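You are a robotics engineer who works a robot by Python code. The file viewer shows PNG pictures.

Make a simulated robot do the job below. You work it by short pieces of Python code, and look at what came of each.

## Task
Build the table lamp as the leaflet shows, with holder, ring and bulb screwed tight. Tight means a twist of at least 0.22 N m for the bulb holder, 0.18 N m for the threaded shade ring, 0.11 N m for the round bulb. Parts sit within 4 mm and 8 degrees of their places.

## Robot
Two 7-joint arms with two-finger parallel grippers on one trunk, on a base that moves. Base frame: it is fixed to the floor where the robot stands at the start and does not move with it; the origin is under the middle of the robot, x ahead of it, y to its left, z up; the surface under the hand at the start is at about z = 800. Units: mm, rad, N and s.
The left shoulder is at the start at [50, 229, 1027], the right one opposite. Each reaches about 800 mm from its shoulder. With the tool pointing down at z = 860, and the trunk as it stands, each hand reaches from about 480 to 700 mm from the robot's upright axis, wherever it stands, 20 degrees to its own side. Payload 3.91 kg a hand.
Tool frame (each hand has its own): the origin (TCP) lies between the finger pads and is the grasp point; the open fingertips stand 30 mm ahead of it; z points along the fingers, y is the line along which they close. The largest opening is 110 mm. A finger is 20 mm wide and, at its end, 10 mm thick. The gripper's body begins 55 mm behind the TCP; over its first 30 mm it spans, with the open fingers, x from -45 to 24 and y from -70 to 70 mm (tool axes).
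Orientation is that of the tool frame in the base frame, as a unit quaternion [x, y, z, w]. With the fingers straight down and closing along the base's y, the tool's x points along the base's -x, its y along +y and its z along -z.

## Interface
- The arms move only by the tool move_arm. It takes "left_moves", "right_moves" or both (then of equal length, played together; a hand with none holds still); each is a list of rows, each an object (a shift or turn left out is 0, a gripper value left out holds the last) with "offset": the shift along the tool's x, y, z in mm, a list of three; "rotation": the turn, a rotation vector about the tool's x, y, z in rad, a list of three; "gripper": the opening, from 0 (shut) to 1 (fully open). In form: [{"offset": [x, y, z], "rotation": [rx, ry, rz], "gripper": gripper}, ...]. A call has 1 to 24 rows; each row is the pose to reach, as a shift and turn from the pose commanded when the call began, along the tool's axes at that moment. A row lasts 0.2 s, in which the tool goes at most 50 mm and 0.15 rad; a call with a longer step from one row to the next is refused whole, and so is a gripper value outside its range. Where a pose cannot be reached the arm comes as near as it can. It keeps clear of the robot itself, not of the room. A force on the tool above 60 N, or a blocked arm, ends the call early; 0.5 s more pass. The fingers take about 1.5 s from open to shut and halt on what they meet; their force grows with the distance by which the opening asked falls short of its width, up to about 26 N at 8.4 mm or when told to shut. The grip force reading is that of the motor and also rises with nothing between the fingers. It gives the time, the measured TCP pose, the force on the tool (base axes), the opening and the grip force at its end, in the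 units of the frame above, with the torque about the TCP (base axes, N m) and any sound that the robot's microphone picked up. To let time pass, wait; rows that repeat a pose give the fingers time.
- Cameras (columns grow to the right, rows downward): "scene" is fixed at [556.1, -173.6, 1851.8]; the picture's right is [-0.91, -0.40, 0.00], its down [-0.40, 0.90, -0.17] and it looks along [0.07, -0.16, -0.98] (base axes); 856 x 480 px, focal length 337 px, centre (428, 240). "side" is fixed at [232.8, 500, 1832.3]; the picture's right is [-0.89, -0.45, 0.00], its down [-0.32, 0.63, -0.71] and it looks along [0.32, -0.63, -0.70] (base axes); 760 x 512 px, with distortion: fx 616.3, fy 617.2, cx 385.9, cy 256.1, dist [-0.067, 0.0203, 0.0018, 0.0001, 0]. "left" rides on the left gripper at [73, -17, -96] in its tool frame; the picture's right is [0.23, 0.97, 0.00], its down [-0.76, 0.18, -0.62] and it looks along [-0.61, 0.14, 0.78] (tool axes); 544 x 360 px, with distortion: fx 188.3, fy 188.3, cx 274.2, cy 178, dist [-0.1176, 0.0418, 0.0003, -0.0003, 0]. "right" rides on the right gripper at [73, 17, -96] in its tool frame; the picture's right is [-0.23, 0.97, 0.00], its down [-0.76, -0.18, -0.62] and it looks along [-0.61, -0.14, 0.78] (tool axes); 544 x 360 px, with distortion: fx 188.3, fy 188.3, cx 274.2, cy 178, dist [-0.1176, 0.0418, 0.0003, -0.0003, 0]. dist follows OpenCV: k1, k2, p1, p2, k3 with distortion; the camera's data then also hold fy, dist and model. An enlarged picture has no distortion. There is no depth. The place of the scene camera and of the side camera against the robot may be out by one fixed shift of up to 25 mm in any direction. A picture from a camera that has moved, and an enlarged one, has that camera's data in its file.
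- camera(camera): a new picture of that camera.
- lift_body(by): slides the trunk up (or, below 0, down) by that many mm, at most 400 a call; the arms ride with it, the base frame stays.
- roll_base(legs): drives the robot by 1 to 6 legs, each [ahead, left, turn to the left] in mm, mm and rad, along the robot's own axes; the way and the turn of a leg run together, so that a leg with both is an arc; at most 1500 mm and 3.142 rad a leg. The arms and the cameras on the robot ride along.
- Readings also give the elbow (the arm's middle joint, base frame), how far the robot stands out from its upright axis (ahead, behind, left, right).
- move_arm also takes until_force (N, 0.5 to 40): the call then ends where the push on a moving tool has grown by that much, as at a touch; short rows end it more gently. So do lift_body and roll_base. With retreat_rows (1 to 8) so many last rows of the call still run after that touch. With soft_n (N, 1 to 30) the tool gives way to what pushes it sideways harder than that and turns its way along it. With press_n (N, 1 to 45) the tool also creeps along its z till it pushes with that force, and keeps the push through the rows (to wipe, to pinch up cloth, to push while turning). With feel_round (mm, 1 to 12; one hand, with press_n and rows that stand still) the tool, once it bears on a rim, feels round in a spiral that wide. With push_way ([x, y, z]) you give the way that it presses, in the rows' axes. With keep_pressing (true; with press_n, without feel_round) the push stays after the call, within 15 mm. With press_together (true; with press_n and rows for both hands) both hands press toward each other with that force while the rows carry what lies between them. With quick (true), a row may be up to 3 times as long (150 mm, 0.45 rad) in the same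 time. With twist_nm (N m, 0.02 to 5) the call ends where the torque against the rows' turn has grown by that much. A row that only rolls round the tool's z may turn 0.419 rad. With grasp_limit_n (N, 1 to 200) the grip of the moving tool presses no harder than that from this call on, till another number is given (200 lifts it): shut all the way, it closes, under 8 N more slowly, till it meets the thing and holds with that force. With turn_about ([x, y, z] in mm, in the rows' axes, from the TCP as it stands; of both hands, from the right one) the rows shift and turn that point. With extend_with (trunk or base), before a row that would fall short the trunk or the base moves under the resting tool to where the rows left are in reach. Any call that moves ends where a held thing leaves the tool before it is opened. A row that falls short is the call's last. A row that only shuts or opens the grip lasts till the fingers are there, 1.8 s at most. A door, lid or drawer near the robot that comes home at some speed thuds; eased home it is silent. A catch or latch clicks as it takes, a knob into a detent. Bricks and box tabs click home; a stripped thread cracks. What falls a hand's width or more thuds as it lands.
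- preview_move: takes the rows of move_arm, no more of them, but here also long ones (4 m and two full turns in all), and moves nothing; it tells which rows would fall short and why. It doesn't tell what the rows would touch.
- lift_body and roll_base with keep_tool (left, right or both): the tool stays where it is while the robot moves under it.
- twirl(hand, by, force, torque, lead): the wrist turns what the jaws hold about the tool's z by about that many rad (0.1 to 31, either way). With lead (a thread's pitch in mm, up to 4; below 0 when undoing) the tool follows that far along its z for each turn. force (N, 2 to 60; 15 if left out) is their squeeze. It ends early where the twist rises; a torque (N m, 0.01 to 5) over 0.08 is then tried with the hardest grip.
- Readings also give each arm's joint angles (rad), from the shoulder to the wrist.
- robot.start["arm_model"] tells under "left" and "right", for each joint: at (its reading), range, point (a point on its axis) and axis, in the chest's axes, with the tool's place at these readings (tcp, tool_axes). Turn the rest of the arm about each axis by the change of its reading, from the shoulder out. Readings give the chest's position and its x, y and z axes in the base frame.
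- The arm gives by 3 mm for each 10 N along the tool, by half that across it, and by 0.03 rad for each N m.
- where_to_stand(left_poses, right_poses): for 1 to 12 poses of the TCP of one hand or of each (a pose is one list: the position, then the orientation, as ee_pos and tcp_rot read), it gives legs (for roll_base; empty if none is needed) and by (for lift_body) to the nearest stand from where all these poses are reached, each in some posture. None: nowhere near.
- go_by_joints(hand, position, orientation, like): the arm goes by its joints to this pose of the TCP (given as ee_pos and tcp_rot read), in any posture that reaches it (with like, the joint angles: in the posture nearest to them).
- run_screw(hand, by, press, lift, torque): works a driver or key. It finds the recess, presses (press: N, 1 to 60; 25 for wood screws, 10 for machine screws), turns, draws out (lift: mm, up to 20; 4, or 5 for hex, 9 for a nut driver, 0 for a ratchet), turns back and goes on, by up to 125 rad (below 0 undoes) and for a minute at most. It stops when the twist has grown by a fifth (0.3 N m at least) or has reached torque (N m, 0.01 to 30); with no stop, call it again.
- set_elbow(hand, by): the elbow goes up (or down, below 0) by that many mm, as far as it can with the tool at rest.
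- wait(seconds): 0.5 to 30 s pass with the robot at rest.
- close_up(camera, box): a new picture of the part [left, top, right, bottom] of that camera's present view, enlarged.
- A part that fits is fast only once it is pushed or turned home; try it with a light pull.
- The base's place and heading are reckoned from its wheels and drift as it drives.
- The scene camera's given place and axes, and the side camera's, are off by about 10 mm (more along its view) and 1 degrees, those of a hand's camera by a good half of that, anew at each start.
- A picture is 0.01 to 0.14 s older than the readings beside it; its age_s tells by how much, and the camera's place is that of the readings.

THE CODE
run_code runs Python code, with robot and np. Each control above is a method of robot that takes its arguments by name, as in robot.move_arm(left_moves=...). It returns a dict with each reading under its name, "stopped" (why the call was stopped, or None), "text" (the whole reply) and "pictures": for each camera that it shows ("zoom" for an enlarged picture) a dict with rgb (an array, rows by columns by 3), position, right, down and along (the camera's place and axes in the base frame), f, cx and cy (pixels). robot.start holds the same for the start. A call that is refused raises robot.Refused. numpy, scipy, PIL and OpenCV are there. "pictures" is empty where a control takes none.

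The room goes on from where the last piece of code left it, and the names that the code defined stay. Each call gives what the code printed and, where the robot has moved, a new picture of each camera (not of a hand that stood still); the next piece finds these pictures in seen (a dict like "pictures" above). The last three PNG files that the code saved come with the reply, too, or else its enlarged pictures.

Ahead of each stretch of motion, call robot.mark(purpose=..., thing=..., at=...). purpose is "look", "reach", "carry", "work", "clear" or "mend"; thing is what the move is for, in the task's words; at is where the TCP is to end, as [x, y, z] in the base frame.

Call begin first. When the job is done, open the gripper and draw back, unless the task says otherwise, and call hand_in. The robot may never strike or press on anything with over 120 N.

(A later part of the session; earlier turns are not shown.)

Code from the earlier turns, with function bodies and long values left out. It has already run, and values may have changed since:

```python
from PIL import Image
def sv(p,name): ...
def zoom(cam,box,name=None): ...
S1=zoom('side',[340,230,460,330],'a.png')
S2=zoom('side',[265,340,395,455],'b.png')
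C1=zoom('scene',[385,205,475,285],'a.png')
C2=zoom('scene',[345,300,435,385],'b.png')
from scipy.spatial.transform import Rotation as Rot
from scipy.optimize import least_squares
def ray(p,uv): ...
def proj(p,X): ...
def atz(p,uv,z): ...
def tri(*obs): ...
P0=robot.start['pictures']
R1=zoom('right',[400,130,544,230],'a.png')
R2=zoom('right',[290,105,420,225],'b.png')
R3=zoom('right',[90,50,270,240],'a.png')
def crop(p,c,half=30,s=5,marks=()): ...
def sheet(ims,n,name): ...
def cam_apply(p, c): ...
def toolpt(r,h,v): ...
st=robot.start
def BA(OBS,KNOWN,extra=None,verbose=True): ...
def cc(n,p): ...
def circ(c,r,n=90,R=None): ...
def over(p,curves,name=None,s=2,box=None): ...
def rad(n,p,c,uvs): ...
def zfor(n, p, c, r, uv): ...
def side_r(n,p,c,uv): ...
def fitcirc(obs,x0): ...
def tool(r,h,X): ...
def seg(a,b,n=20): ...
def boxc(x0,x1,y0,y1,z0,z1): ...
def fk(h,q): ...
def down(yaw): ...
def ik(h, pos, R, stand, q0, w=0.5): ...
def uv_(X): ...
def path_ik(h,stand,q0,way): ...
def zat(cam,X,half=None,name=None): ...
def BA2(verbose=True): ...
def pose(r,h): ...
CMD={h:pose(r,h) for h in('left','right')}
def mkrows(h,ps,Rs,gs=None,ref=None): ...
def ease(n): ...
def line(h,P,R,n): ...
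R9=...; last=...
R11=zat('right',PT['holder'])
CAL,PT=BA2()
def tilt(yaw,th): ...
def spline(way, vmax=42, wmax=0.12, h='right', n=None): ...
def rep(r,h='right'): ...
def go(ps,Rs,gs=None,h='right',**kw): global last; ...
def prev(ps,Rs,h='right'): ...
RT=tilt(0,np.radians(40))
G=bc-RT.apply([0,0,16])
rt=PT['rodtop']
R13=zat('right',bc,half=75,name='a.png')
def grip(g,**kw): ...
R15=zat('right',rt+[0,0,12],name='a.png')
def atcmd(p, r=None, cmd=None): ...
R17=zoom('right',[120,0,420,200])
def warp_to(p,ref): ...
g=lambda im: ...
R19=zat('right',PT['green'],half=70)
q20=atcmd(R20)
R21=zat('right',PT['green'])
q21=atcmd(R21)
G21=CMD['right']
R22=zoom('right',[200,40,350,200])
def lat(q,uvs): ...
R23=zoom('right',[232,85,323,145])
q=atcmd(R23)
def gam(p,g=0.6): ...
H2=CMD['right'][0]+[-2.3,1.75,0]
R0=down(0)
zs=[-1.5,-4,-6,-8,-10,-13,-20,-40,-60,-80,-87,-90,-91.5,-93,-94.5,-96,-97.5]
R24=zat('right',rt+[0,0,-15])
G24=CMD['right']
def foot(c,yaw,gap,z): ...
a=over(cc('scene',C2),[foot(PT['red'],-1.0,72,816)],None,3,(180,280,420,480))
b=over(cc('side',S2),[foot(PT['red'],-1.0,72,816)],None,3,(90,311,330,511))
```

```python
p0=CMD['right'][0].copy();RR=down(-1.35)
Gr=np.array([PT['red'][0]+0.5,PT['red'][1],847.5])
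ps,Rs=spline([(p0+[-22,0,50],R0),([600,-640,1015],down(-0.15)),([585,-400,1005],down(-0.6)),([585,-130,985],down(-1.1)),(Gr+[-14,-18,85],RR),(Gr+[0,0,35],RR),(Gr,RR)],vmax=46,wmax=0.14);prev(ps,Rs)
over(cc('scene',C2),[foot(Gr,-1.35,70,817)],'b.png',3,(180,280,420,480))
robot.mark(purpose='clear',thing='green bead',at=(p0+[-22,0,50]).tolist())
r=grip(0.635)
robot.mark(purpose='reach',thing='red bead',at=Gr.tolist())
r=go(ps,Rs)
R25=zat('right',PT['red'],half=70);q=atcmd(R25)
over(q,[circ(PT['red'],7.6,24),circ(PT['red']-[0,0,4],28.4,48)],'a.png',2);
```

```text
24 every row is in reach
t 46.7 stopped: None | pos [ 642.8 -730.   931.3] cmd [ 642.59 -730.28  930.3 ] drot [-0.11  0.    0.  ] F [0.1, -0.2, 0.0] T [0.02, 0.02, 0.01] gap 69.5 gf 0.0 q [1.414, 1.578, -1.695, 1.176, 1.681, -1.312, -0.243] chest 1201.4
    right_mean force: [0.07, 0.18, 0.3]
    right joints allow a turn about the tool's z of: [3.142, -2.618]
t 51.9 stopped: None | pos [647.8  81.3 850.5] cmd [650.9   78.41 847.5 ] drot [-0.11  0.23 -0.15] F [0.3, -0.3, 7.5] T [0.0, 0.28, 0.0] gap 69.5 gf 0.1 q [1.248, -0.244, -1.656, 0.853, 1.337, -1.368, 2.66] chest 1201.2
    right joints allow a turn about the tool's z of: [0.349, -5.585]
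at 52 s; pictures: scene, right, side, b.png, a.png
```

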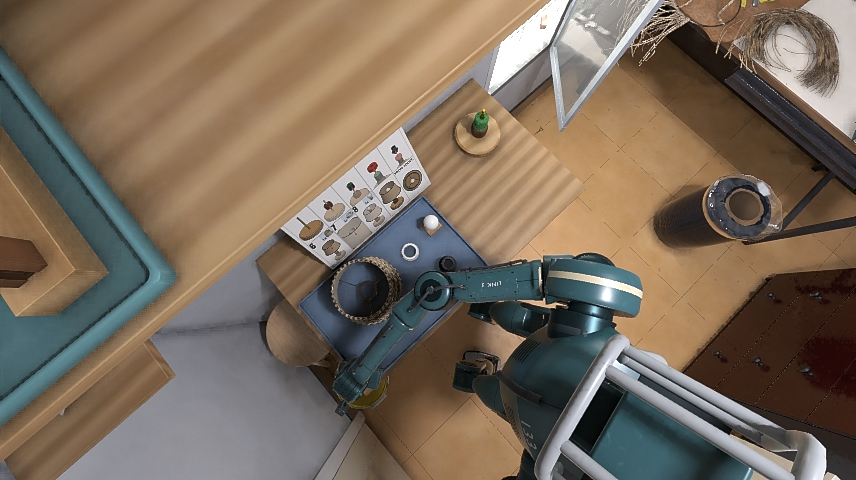

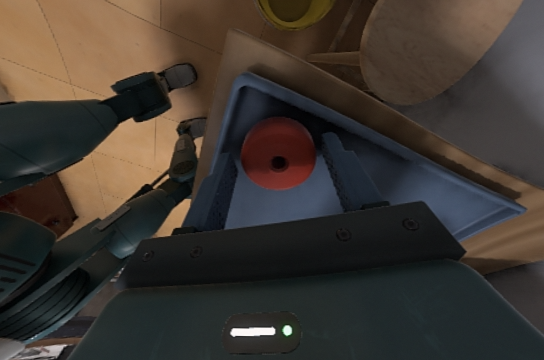

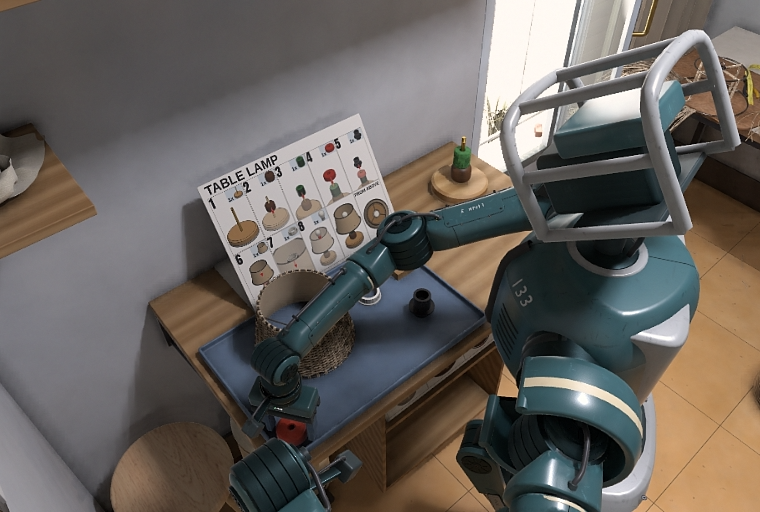

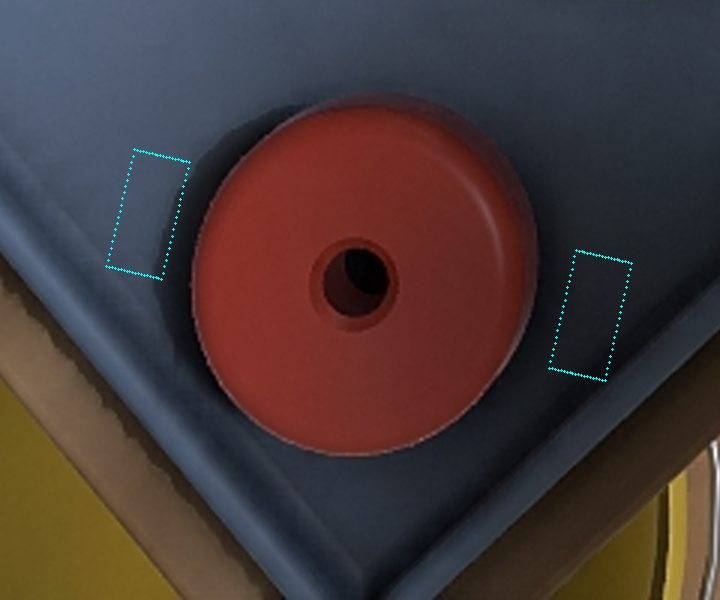

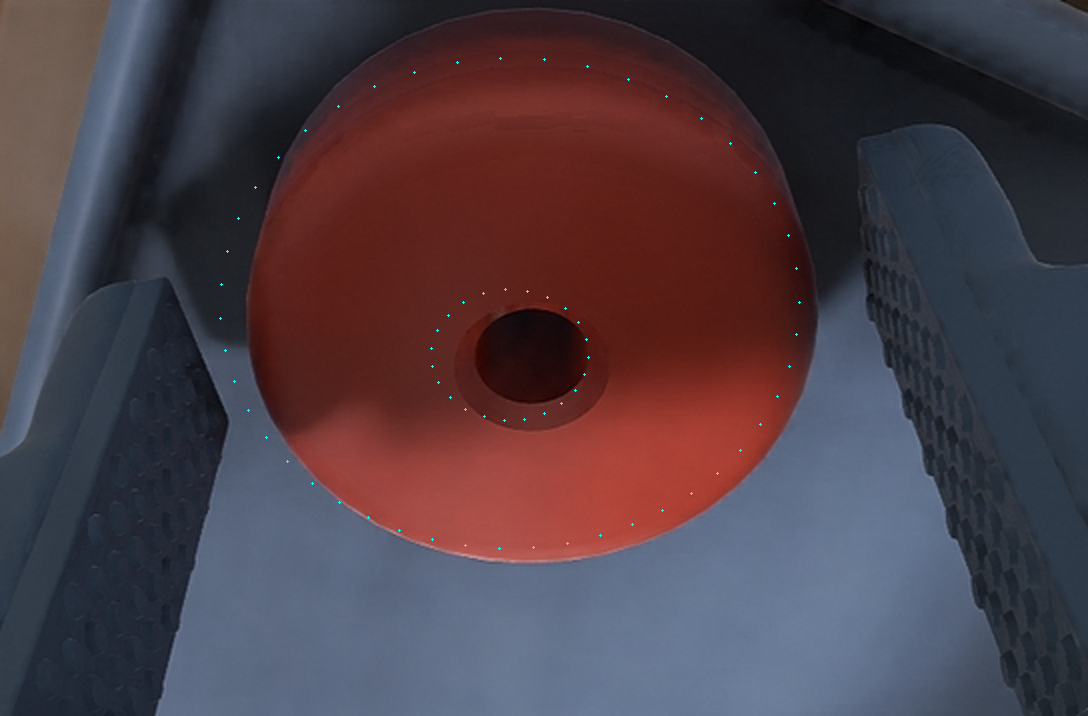

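```python
r=go([Gr+[0.8,-0.8,2.5],Gr+[2.6,-2.6,2.0],Gr+[2.6,-2.6,0]],[RR]*3)
r=grip(0);Gr2=CMD['right'][0].copy()
R26=zat('right',PT['red']);q26=atcmd(R26);G26=CMD['right']
H=np.array([643.3,-730.3,rt[2]+(848-808.7)+8])
ps,Rs=spline([(Gr2+[0,0,35],RR),(Gr2+[-20,-28,90],RR),([580,-130,985],down(-1.1)),([600,-450,1020],down(-0.5)),(H+[-5,45,16],R0),(H,R0)],vmax=46,wmax=0.14);prev(ps,Rs)
robot.mark(purpose='carry',thing='red bead',at=[645.4,-732,965])
if 52<r['right_finger_gap']<58: r=go(ps,Rs)
S15=zat('side',rt+[0,0,12]);C15=zat('scene',rt+[0,0,12]);R27=zoom('right',[200,40,350,200])
sheet([crop(S15,(380,240),100,3),crop(C15,(428,240),100,3)],2,'a.png')
over(atcmd(R27),[circ([*rt[:2],828],74,60),circ([*rt[:2],rt[2]+31],7.6,20)],'b.png',2);sv(R26,'c.png')
```

```text
t 52.8 stopped: None | pos [653.3  76.6 847.3] cmd [653.5   75.81 847.5 ] drot [-0.07 -0.09 -0.31] F [-0.2, 0.0, 1.0] T [0.02, 0.03, -0.02] gap 69.5 gf 0.0 q [1.246, -0.236, -1.655, 0.855, 1.332, -1.365, 2.653] chest 1201.0
    right joints allow a turn about the tool's z of: [0.349, -5.585]
t 54.0 stopped: None | pos [653.1  76.6 847.3] cmd [653.5   75.81 847.5 ] drot [-0.07 -0.09 -0.31] F [0.4, -0.3, 0.0] T [-0.01, 0.0, -0.03] gap 56.7 gf 25.3 q [1.246, -0.236, -1.655, 0.855, 1.332, -1.365, 2.653] chest 1201.0
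    right_mean force: [0.04, -0.07, -0.16]
    right joints allow a turn about the tool's z of: [0.349, -5.585]
22 every row is in reach
t 58.9 stopped: None | pos [ 640.7 -729.6 1014.4] cmd [ 643.3  -730.3  1011.55] drot [0.   0.   0.11] F [0.5, 0.8, 0.4] T [0.0, 0.05, -0.02] gap 56.7 gf 25.6 q [1.478, 1.62, -1.473, 1.22, 1.573, -1.578, -0.229] chest 1200.9
    right joints allow a turn about the tool's z of: [3.142, -2.793]
at 59 s; pictures: scene, right, side, a.png, b.png, c.png
```

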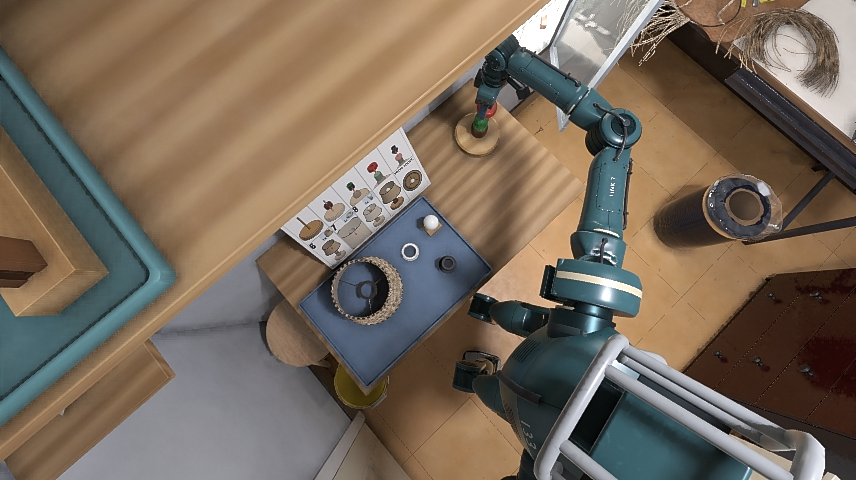

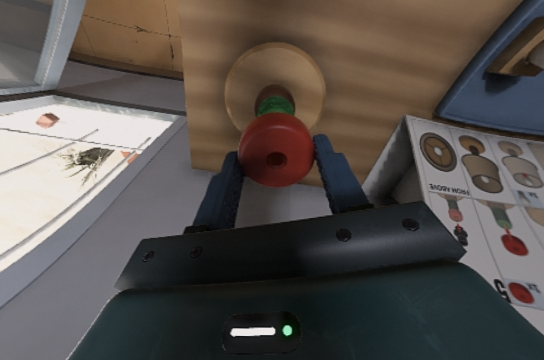

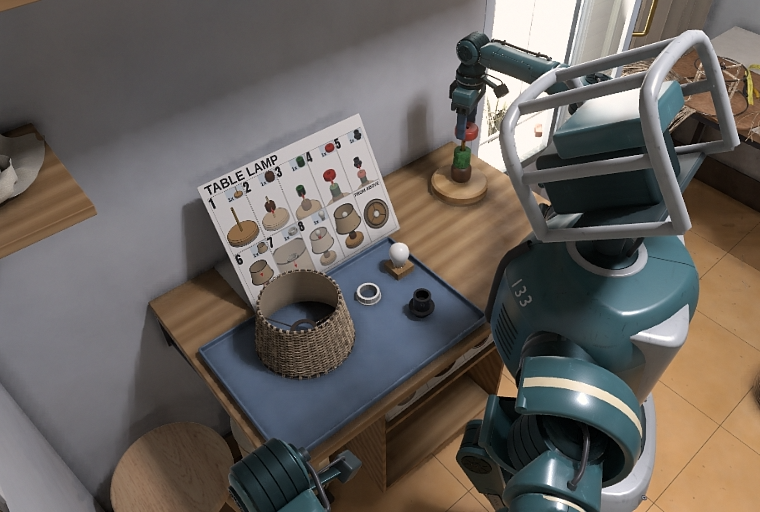

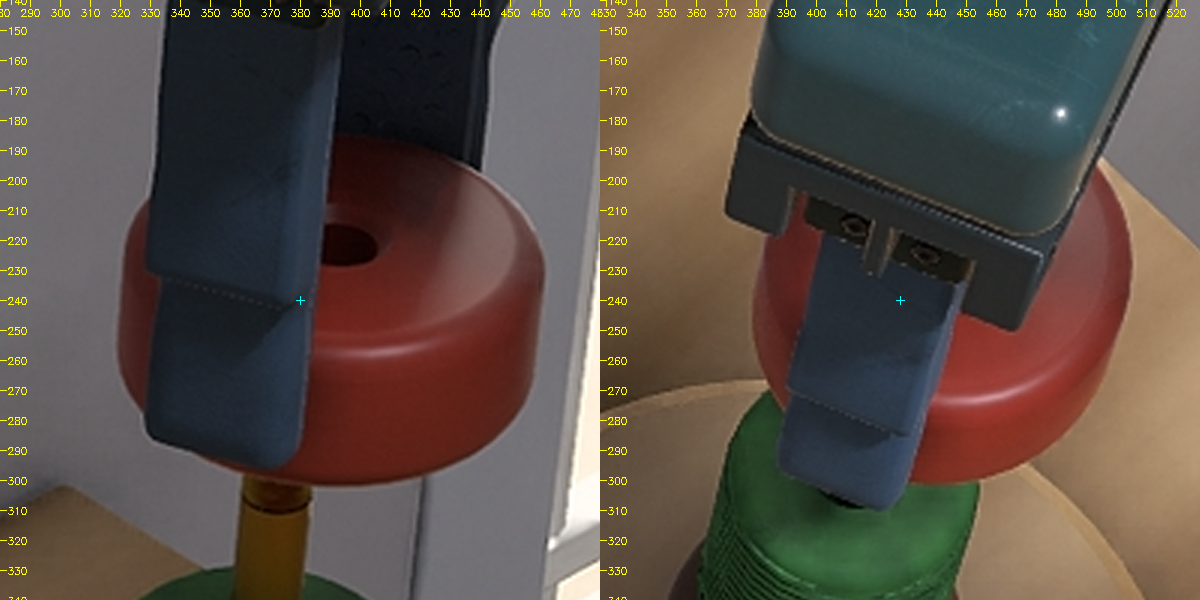

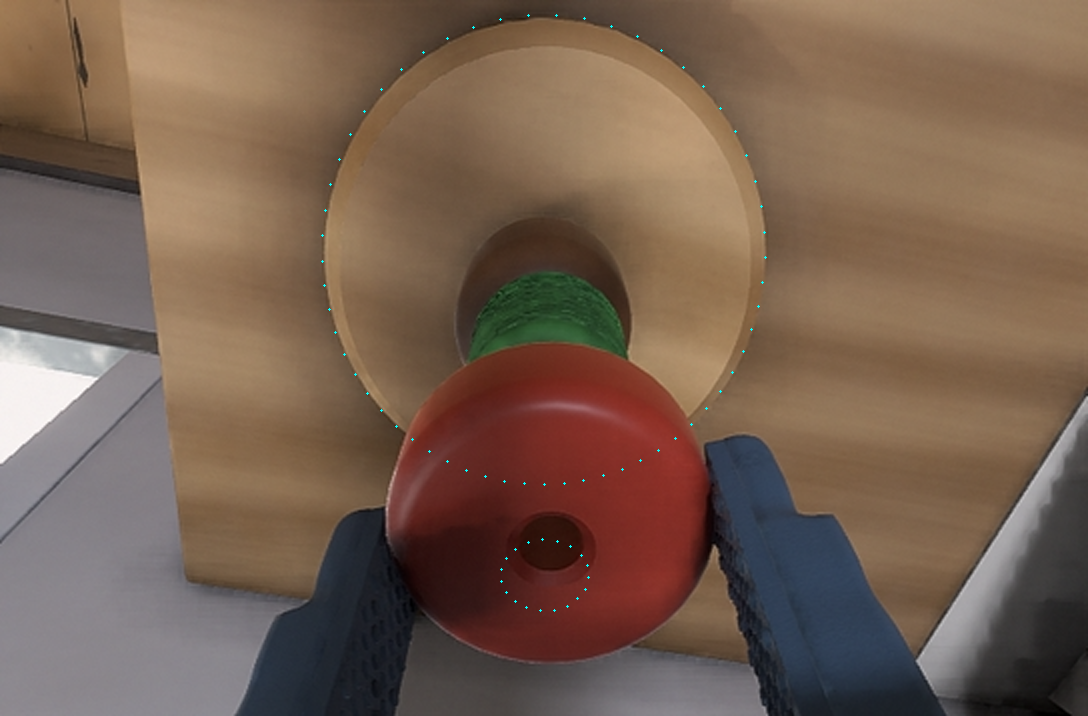

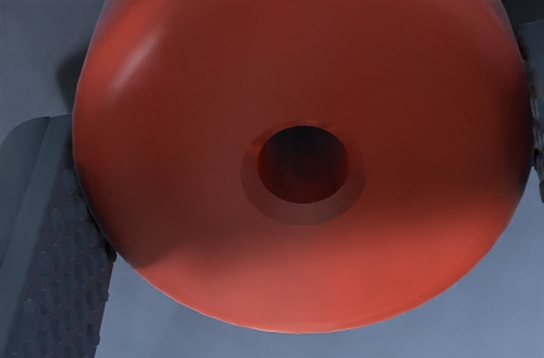

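```python
a=lat(cc('side',S15),[(319,250),(461,235)]);b=lat(cc('scene',C15),[(380.5,225),(503,243)])
q=atcmd(R27);c=lat(q,[(386/2,512/2),(715/2,512/2)]);d=lat(q,[(457/2,315/2),(631/2,315/2)]);e=lat(q,[(469.5/2,355/2),(627/2,355/2)]);f=lat(q,[(325/2,250/2),(766/2,250/2)])
for x in(a,b,c,d,e,f):print(x)
print(lat(q,[(550.5/2,548/2)]))
print(tri((cc('side',S15),(393,218)),(q,(550.5/2,548/2)))[0]-rt)
```

```text
(array([0.95, 0.31]), np.float64(-4.831298702750308), np.float64(57.950883493402245))
(array([0.99, 0.15]), np.float64(-5.068497828292291), np.float64(58.38643492036166))
(array([0.18, 0.91]), np.float64(0.9898940441437922), np.float64(59.523126369725276))
(array([0.2 , 0.93]), np.float64(0.32159949332494797), np.float64(51.46374193169187))
(array([0.19, 0.95]), np.float64(1.3247375479336299), np.float64(42.26113710994118))
(array([0.14, 0.67]), np.float64(0.178433540699249), np.float64(116.96246914357422))
(array([0.2 , 0.98]), np.float64(1.2176228966686318), np.float64(0.0))
[-6.8   2.63 34.19]
at 59 s; pictures: none, as the robot has not moved
```

```python
H2=CMD['right'][0]+[5.35,-1.1,0]
zs=[-1,-3.5,-6,-8,-10,-12,-15,-22,-36,-42,-44.5,-46,-47.5,-49,-50.5,-52,-53.5]
r=go([H2+[0,0,z] for z in zs],[R0]*len(zs),until_force=6)
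S12=zat('side',rt+[0,0,-65],name='a.png');R28=zat('right',rt+[0,0,-5],name='b.png');rr28=last
```

```text
t 62.9 stopped: stopped in row 15 (right hand): the force on the tool changed by as much as was asked; the commanded pose now lies on the row's line, as far along as the tool got | pos [ 646.6 -731.5  967.5] cmd [ 648.65 -731.4   958.05] drot [-0.11  0.    0.  ] F [-1.5, -1.5, 0.5] T [0.0, 0.06, 0.01] gap 56.7 gf 25.5 q [1.382, 1.583, -1.534, 1.171, 1.632, -1.431, -0.243] chest 1202.4
    right joints allow a turn about the tool's z of: [3.142, -2.618]
    stopped in row 15 (right hand): the force on the tool changed by as much as was asked; the commanded pose now lies on the row's line, as far along as the tool got
at 63 s; pictures: scene, right, side, a.png, b.png
```

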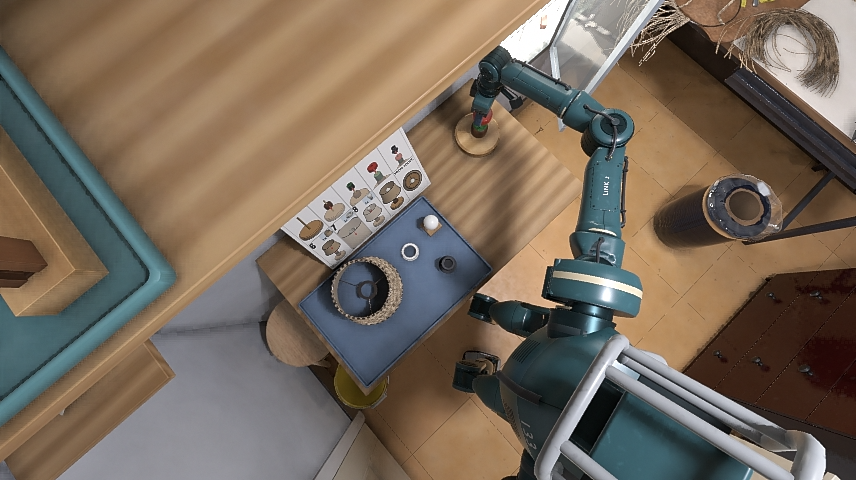

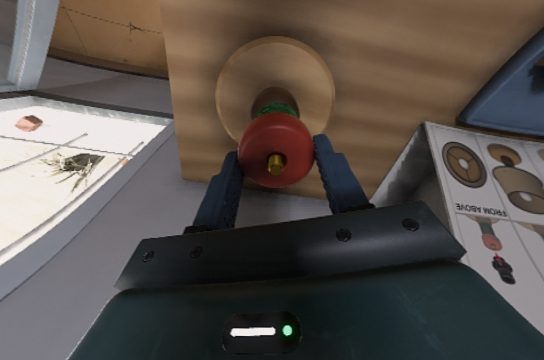

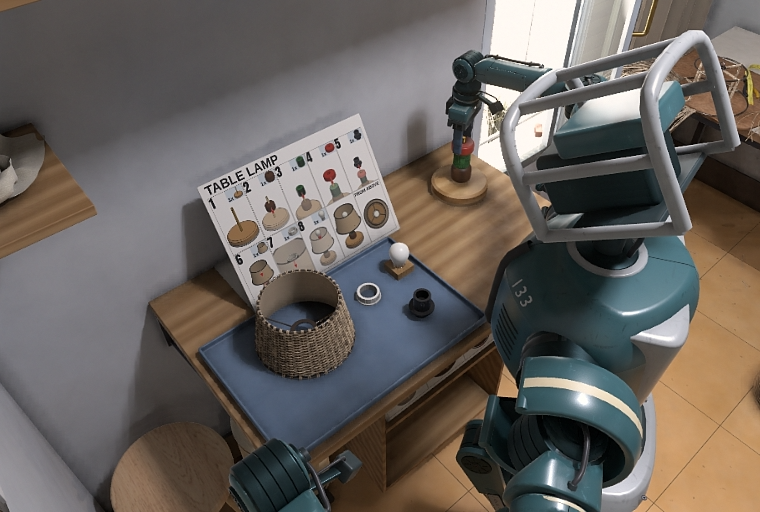

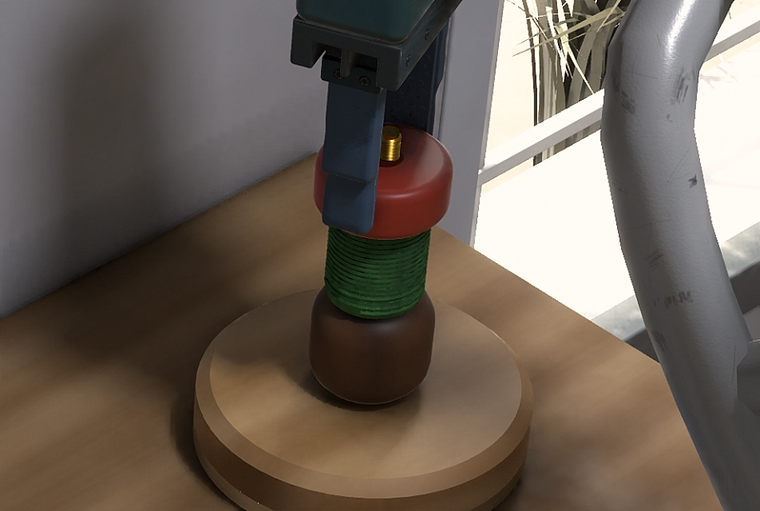

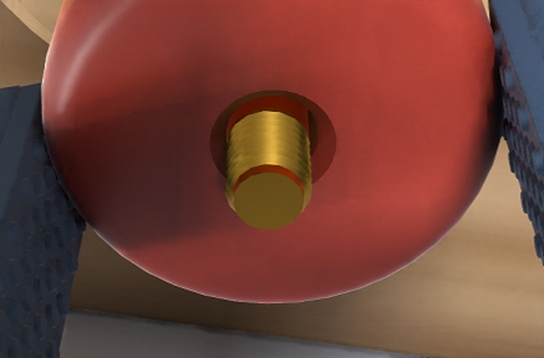

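```python
CMD['right']=(np.array([647.6,-731.3,967.0]),R0)
p0=CMD['right'][0].copy()
Gh=np.array([*PT['holder'][:2],866.0])
ps,Rs=spline([(p0+[-12,0,40],R0),([610,-620,1005],R0),([575,-420,965],R0),(Gh+[0,-10,62],R0),(Gh+[0,0,16],R0)],vmax=46,wmax=0.14);prev(ps,Rs)
robot.mark(purpose='clear',thing='red bead',at=(p0+[-12,0,40]).tolist())
r=grip(0.66)
robot.mark(purpose='reach',thing='bulb holder',at=Gh.tolist())
r=go(ps,Rs,[0.66]*4+[0.55]*(len(ps)-4))
R29=zat('right',PT['holder'],half=55);q29=atcmd(R29);G29=CMD['right']
over(gam(q29),[circ(PT['holder'],13.7,24),circ(PT['holder'],18.6,48)],'a.png',2)
S16=zat('side',PT['holder'])
def fingers(gap,cmd=None):
    p,R=cmd or CMD['right'];return [p+R.apply(boxc(-10,10,s*gap/2,s*gap/2,0,30)) for s in(-1,1)]
over(gam(cc('side',S16)),fingers(r['right_finger_gap'])+[circ(PT['holder'],18.6,48)],'b.png',4,(250,130,510,360));
```

```text
14 every row is in reach
t 63.4 stopped: None | pos [ 648.2 -730.1  967.9] cmd [ 647.6 -731.3  967. ] drot [0. 0. 0.] F [-0.2, 0.2, -0.2] T [0.0, 0.03, -0.01] gap 72.5 gf 0.2 q [1.382, 1.58, -1.534, 1.171, 1.632, -1.431, -0.241] chest 1202.5
    right_mean force: [-0.99, -0.4, 0.45]
    right joints allow a turn about the tool's z of: [3.142, -2.618]
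t 66.6 stopped: None | pos [ 557.2 -290.2  881.3] cmd [ 557.57 -292.47  882.  ] drot [ 0.   -0.11 -0.11] F [0.1, 1.0, -0.3] T [0.0, 0.01, 0.0] gap 60.6 gf 0.2 q [1.197, 1.096, -1.662, 2.26, 1.162, -1.363, 1.389] chest 1202.7
    right joints allow a turn about the tool's z of: [1.571, -4.538]
at 67 s; pictures: scene, right, side, a.png, b.png
```

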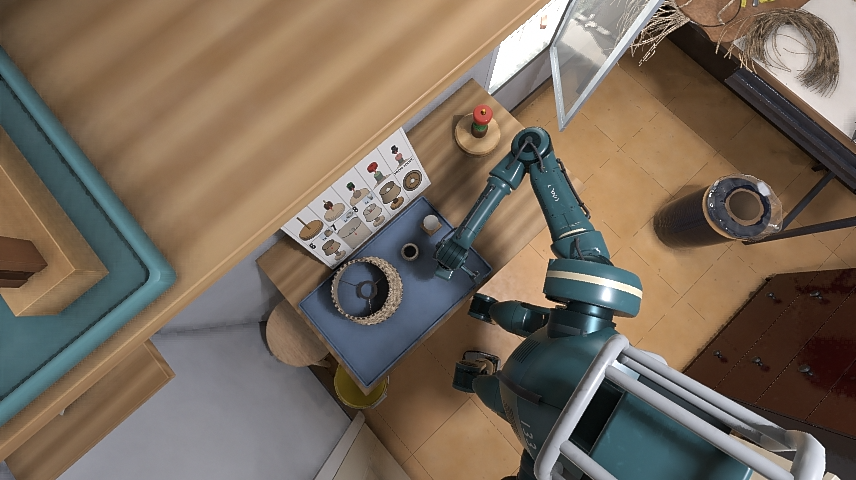

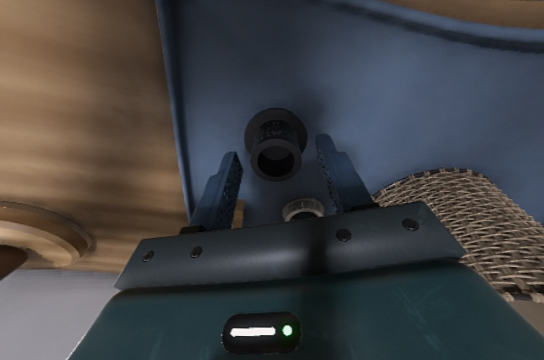

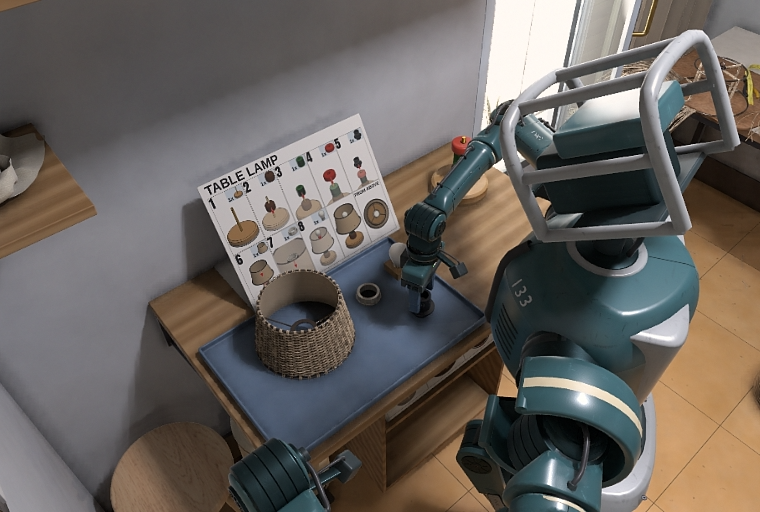

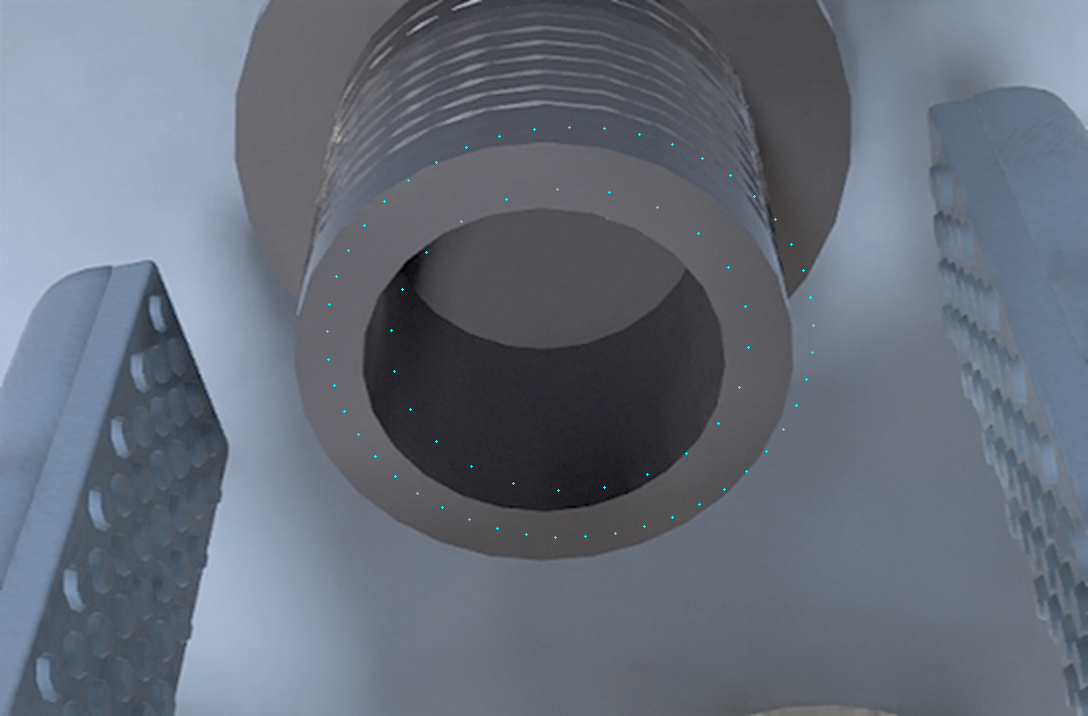

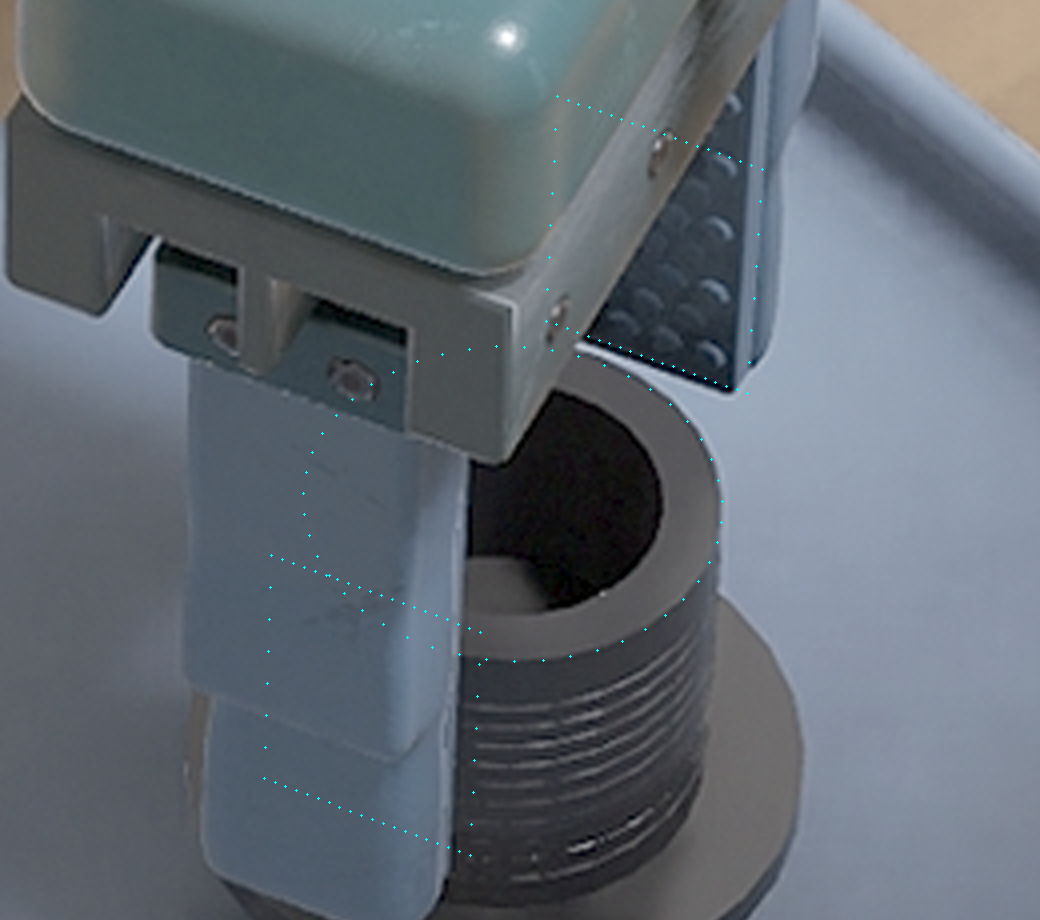

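```python
def solve_delta(hand_obs,fixed_obs):
    # hand_obs: (q at cmd, world point, pixel shift); fixed_obs: (q, world point on the tool at cmd, pixel shift)
    def res(d):
        r=[]
        for q,X,s in hand_obs: r+=list(proj(q,np.array(X)-d)-proj(q,X)-s)
        for q,X,s in fixed_obs: r+=list(1.5*(proj(q,np.array(X)+d)-proj(q,X)-s))
        return r
    s=least_squares(res,np.zeros(3));return s.x,s.fun
p,R=CMD['right'];Xc=p+R.apply([10,-30.3,30]);qs=cc('side',S16)
s_=np.array([250+734.5/4-.375,130+393/4-.375])-proj(qs,Xc)+[0.5,0.3];print(s_)
dl,e=solve_delta([(q29,PT['holder'],(-13,9.5))],[(qs,Xc,s_)]);print(dl,e)
print('barrel d',np.linalg.norm(atz(q29,(148,175),PT['holder'][2]-dl[2])-atz(q29,(396.5,178),PT['holder'][2]-dl[2])))
print('socket floor',zfor('side',S16,PT['holder'],13.8,(250+490/4,130+556/4)),'flange',zfor('side',S16,PT['holder'],19,(250+500/4,130+906/4)))
o,d=ray(q29,(272,174.5));c=PT['holder']-dl;e=o[:2]-c[:2];print(o[2]+np.roots([d[:2]@d[:2],2*e@d[:2],e@e-13.9**2])*d[2]+dl[2])
for v in(103,87,72,58,43,29):
    o,d=ray(q29,(274,v/2));e=o[:2]-c[:2];print(o[2]+np.roots([d[:2]@d[:2],2*e@d[:2],e@e-19**2])*d[2]+dl[2])
```

```text
[-2.71  0.26]
[-0.74  2.07  0.28] [ 0.8  -4.15  3.46  5.62]
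barrel d 38.295835211121485
socket floor [839.72 871.06] flange [784.12 829.68]
[840.39 882.77]
[779.14 858.03]
[774.77 855.37]
[770.54 852.8 ]
[766.48 850.33]
[762.01 847.61]
[757.7  844.99]
at 67 s; pictures: none, as the robot has not moved
```

```python
def totool(p,r):
    pm,Rm=pose(r,'right');q=dict(p);q['position']=Rm.inv().apply(np.array(p['position'])-pm)
    for k in('right','down','along'): q[k]=Rm.inv().apply(np.array(p[k]))
    return q
T0=totool(P0['right'],st);print(T0['position'],T0['right'],T0['down'],T0['along'])
T1=totool(R29,last);print(T1['position'],T1['right'],T1['down'],T1['along'])
gp=last['right_finger_gap']/2
Za=zat('right',toolpt(last,'right',[0,-gp,25]));Zb=zat('right',toolpt(last,'right',[0,gp,25]))
ims=[]
for Z,s in((Za,-1),(Zb,1)):
    for x in(10,-10):
        u=proj(cc('right',totool(Z,last)),[x,s*gp,30]);print(u);ims.append(crop(gam(Z),u,30,5))
ims.append(crop(gam(S16),proj(qs,Xc),15,10))
S17=zat('side',PT['holder']);
sheet(ims,3,'a.png')
```

```text
[ 71.7   16.29 -94.67] [-0.23  0.97  0.  ] [-0.76 -0.18 -0.62] [-0.61 -0.14  0.78]
[ 71.24  15.16 -95.74] [-0.23  0.97  0.  ] [-0.76 -0.18 -0.62] [-0.61 -0.14  0.78]
[257.9   98.58]
[304.38 217.48]
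[249.99  94.19]
[261.59 225.54]
at 67 s; pictures: a.png
```

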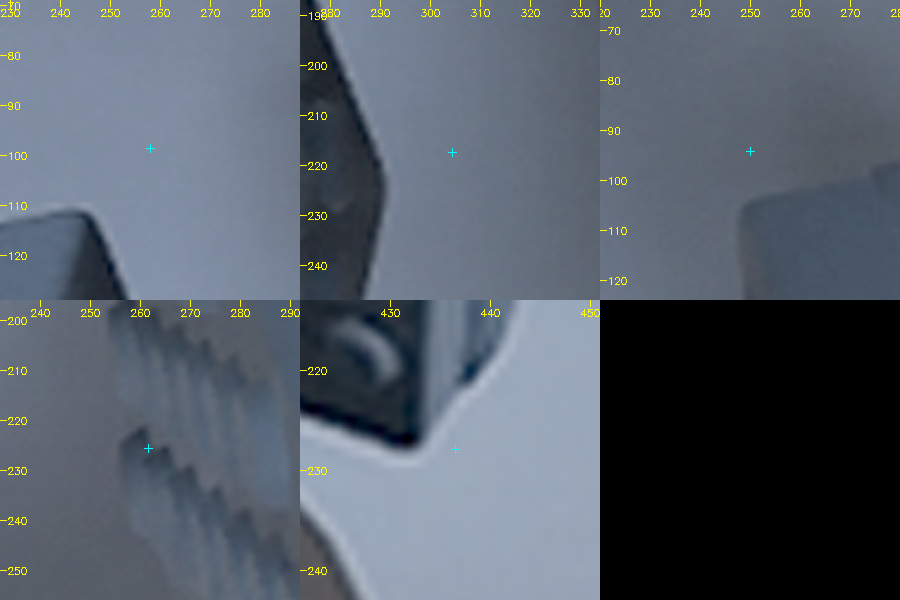

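```python
Bn=np.stack([[-0.2287,0.9735,0],[-0.7617,-0.1789,-0.6228],[-0.6063,-0.1424,0.7824]],1);U,_,Vt=np.linalg.svd(Bn);Bn=U@Vt;tn=np.array([73.,17,-96])
def tcp_from_pic(p):
    B=np.stack([p['right'],p['down'],p['along']],1);R=Rot.from_matrix(B@Bn.T);return np.array(p['position'])-R.apply(tn),R
for nm,p,c in(('start',R1,([338.3,-445.6,1070.1],R0)),('R9',R9,([590,-100.5,990],R0)),('R13',R13,(G,RT)),('R15',R15,([635.11,-732.03,1007.51],RT)),('R17',R17,([636.6,-732.5,1000.3],RT)),('R19',R19,G21),('R22',R22,([644.89,-732.03,1022.57],R0)),('R24',R24,G24),('R25',R25,(Gr,RR)),('R26',R26,G26),('R27',R27,([643.3,-730.3,1011.55],R0)),('R28',R28,([648.65,-731.4,967],R0)),('R29',R29,G29)):
    t,R=tcp_from_pic(p);print(nm,t,t-c[0],np.degrees((R*c[1].inv()).as_rotvec()))
```

```text
start [ 339.55 -446.33 1068.37] [ 1.25 -0.73 -1.73] [-0.02  0.03  0.  ]
R9 [ 592.59 -101.51  988.74] [ 2.59 -1.01 -1.26] [-0.07  0.07  0.  ]
R13 [584.79 -98.93 844.85] [ 1.38  0.92 -0.08] [-0.12 -0.31  0.06]
R15 [ 636.41 -732.52 1006.  ] [ 1.3  -0.49 -1.51] [-0.18 -0.27  0.18]
R17 [ 637.31 -732.7  1000.32] [ 0.71 -0.2   0.02] [-0.18 -0.33  0.09]
R19 [634.66  -8.72 857.04] [-0.22 -1.42 -1.97] [0.18 0.03 0.08]
R22 [ 646.82 -734.21 1021.45] [ 1.93 -2.18 -1.12] [-0.02 -0.11  0.09]
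R24 [ 643.76 -730.23  931.17] [1.17 0.05 0.87] [-0.03 -0.05 -0.06]
R25 [647.95  79.22 849.84] [-2.95  0.81  2.34] [-0.26  0.11 -0.05]
R26 [654.13  76.19 846.98] [ 0.63  0.38 -0.52] [-0.22 -0.23 -0.05]
R27 [ 642.1  -730.05 1012.34] [-1.2   0.25  0.79] [ 0.02 -0.03  0.17]
R28 [ 647.63 -732.07  968.31] [-1.02 -0.67  1.31] [-0.09 -0.06  0.06]
R29 [ 558.89 -292.07  881.  ] [ 1.32  0.39 -1.  ] [-0.13 -0.05  0.03]
at 67 s; pictures: none, as the robot has not moved
```

```python
def nomt(p):
    q=dict(p);q['position']=tn.copy();q['right'],q['down'],q['along']=Bn.T;return q
PC=[(R3,(331.5,204.5),1,-55.15),(R3,(348.5,237),-1,-55.15),(R2,(244,79.5),1,55.15),(Za,(245.5,110.5),1,-30.3),(Za,(291.5,223),-1,-30.3),(Zb,(247.7,104.5),1,30.3)]
def res(x):
    r=[]
    for p,uv,s,y in PC: r+=list((proj(cam_apply(nomt(p),x),[s*x[6],y+np.sign(y)*x[7],30])-uv)/(0.5+p['f']/1200))
    for p,uv,z in((R21,(265.5,185),3.5),(R26,(304,172),16)): r.append(atz(cam_apply(nomt(p),x),uv,z)[1]/0.15)
    r+=list((x[:3]-CAL['right'][:3])/1.5)+list((x[3:6]-CAL['right'][3:])/0.003)+[(x[6]-10)/1,x[7]/0.5]
    return r
s=least_squares(res,np.r_[CAL['right'],10,0],x_scale='jac');HC=s.x;print(HC[:3],np.degrees(HC[3:6]),HC[6:],s.fun)
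def ht(p): return cam_apply(nomt(p),HC)   # hand picture in the tool frame
def hw(p,cmd=None):
    pc,Rc=cmd or CMD['right'];q=ht(p);q['position']=pc+Rc.apply(q['position'])
    for k in('right','down','along'): q[k]=Rc.apply(q[k])
    return q
from scipy.ndimage import map_coordinates,gaussian_filter
def edgepts(q,c,r,w=6,n=72,ang=None):
    # strongest edges near a projected level circle
    im=gaussian_filter((np.asarray(q['rgb'])/255.)**0.6,(0.8,0.8,0));t=np.linspace(0,2*np.pi,n,endpoint=False) if ang is None else np.radians(ang)
    e=np.stack([np.cos(t),np.sin(t),0*t],1);u=proj(q,c+r*e);tg=proj(q,c+r*np.stack([np.cos(t+.01),np.sin(t+.01),0*t],1))-u
    nn=np.stack([tg[:,1],-tg[:,0]],1);nn/=np.linalg.norm(nn,axis=1)[:,None];s=np.arange(-w,w+.01,.25);out=[]
    for a,b in zip(u,nn):
        P=a+s[:,None]*b
        if P.min()<1 or P[:,0].max()>im.shape[1]-2 or P[:,1].max()>im.shape[0]-2: continue
        v=np.stack([map_coordinates(im[...,k],P[:,::-1].T,order=1) for k in range(3)],1);g=np.linalg.norm(v[4:]-v[:-4],axis=1);out.append(P[2+g.argmax()])
    return np.array(out)
def fitc(q,c,r,w=6,ang=None,free='r'):
    c=np.array(c,float)
    for ww in(w,max(2.5,w/2),2.5):
        E=edgepts(q,c,r,ww,ang=ang)
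        def f(x):
            z,rr=(c[2],x[2]) if free=='r' else ((x[2],r) if free=='z' else (c[2],r))
            return [np.linalg.norm(atz(q,u,z)[:2]-x[:2])-rr for u in E]
        s=least_squares(f,[c[0],c[1],r if free=='r' else c[2]],loss='cauchy',f_scale=0.25);c[:2]=s.x[:2]
        if free=='r': r=s.x[2]
        elif free=='z': c[2]=s.x[2]
    return c,r,np.median(np.abs(s.fun))
q=ht(R29)
for z in(17,18,19,20):
    c0=atz(q,(272,182),z);print(fitc(q,c0,19,8),fitc(q,c0,13.9,8))
print(fitc(cc('scene',C1),PT['holder'],13.9,3),fitc(cc('side',S1),PT['holder'],13.9,3),fitc(cc('right',R11),PT['holder'],13.9,5))
# the side view: ray through the far pad's corner, y from the hand camera
o,d=ray(qs,(433.3+.5,229+.3))
for dy in(0.5,1,1.5):
    X=o+d*(PT['holder'][1]+dy-30.3-HC[7]-o[1])/d[1];print(dy,X+[HC[6],30.3+HC[7],30]-PT['holder'])
```

```text
[-3.12 -1.09 -3.67] [-0.2   0.38 -0.51] [9.59 0.9 ] [-0.04 -0.01 -0.17 -0.6   0.44 -0.43  1.    0.33  0.51  0.24  0.06 -0.33  0.4   1.09 -0.55  0.35  0.3   0.    0.58 -0.14 -0.41  1.8 ]
(array([ 0.93, -0.95, 17.  ]), np.float64(18.930358188075882), np.float64(0.0443767255129206)) (array([ 0.93, -0.95, 17.  ]), np.float64(13.752783394753571), np.float64(0.0430546727170249))
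(array([ 0.27, -1.08, 18.  ]), np.float64(19.094999284204484), np.float64(0.04558576981264473)) (array([ 0.27, -1.08, 18.  ]), np.float64(13.872837647453997), np.float64(0.044328050572668865))
(array([-0.39, -1.22, 19.  ]), np.float64(19.258068101903177), np.float64(0.04619049454235302)) (array([-0.39, -1.22, 19.  ]), np.float64(13.992811069812166), np.float64(0.043438567012946905))
(array([-1.05, -1.36, 20.  ]), np.float64(19.422029382056714), np.float64(0.04741524836131106)) (array([-1.05, -1.35, 20.  ]), np.float64(14.112247693203058), np.float64(0.044193848171639516))
(array([ 558.01, -292.7 ,  862.98]), np.float64(13.696298150872735), np.float64(0.12129713821569776)) (array([ 558.22, -292.95,  862.98]), np.float64(13.72236294130799), np.float64(0.09123364854786775)) (array([ 557.94, -292.59,  862.98]), np.float64(13.672550266751337), np.float64(0.06166303124082351))
0.5 [ 0.74  0.5  17.3 ]
1 [ 0.54  1.   17.9 ]
1.5 [ 0.35  1.5  18.5 ]
at 67 s; pictures: none, as the robot has not moved
```

```python
CMD['right']=(PT['holder']+[0.75,0.97,17.3],R0)
r=go([Gh+[0,0,8],Gh+[0,0,2],Gh],[R0]*3)
r=grip(0)
R30=zat('right',PT['holder']);q=ht(R30)
c0=atz(q,(272,185),3);c,rr,e=fitc(q,np.array([0,0,3.]),13.73,14,free='z');print(c,rr,e,fitc(q,c,18.9,4,free='z'));HOLD=c
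over(gam(q),[circ(c,13.73,30),circ(c,18.9,40)],'a.png',1);
S18=zat('side',rt+[0,0,12],name='b.png');C18=zat('scene',rt+[0,0,12])
print(proj(cc('side',S18),rt),proj(cc('scene',C18),rt))
sheet([crop(S18,proj(cc('side',S18),rt)),crop(C18,proj(cc('scene',C18),rt))],2,'c.png')
```

```text
t 67.6 stopped: None | pos [ 558.1 -294.3  867.7] cmd [ 557.57 -292.47  866.  ] drot [ 0.   -0.11  0.  ] F [0.4, 1.3, -0.8] T [0.02, -0.01, -0.02] gap 60.6 gf 0.0 q [1.166, 1.091, -1.676, 2.239, 1.127, -1.335, 1.386] chest 1202.7
    right joints allow a turn about the tool's z of: [1.571, -4.538]
t 68.8 stopped: None | pos [ 558.  -294.3  867.6] cmd [ 557.57 -292.47  866.  ] drot [ 0.   -0.11  0.  ] F [-0.9, -0.5, -0.2] T [0.01, -0.02, -0.02] gap 37.1 gf 25.3 q [1.166, 1.091, -1.676, 2.239, 1.126, -1.335, 1.386] chest 1202.7
    right_mean force: [-0.04, 0.02, -0.26]
    right joints allow a turn about the tool's z of: [1.571, -4.538]
[ 0.47 -0.    2.54] 13.73 0.031576171991704705 (array([ 0.49, -0.  ,  2.49]), 18.9, np.float64(0.035035397331760976))
[374.26 281.28] [424.89 253.85]
at 69 s; pictures: scene, right, side, a.png, b.png, c.png
```

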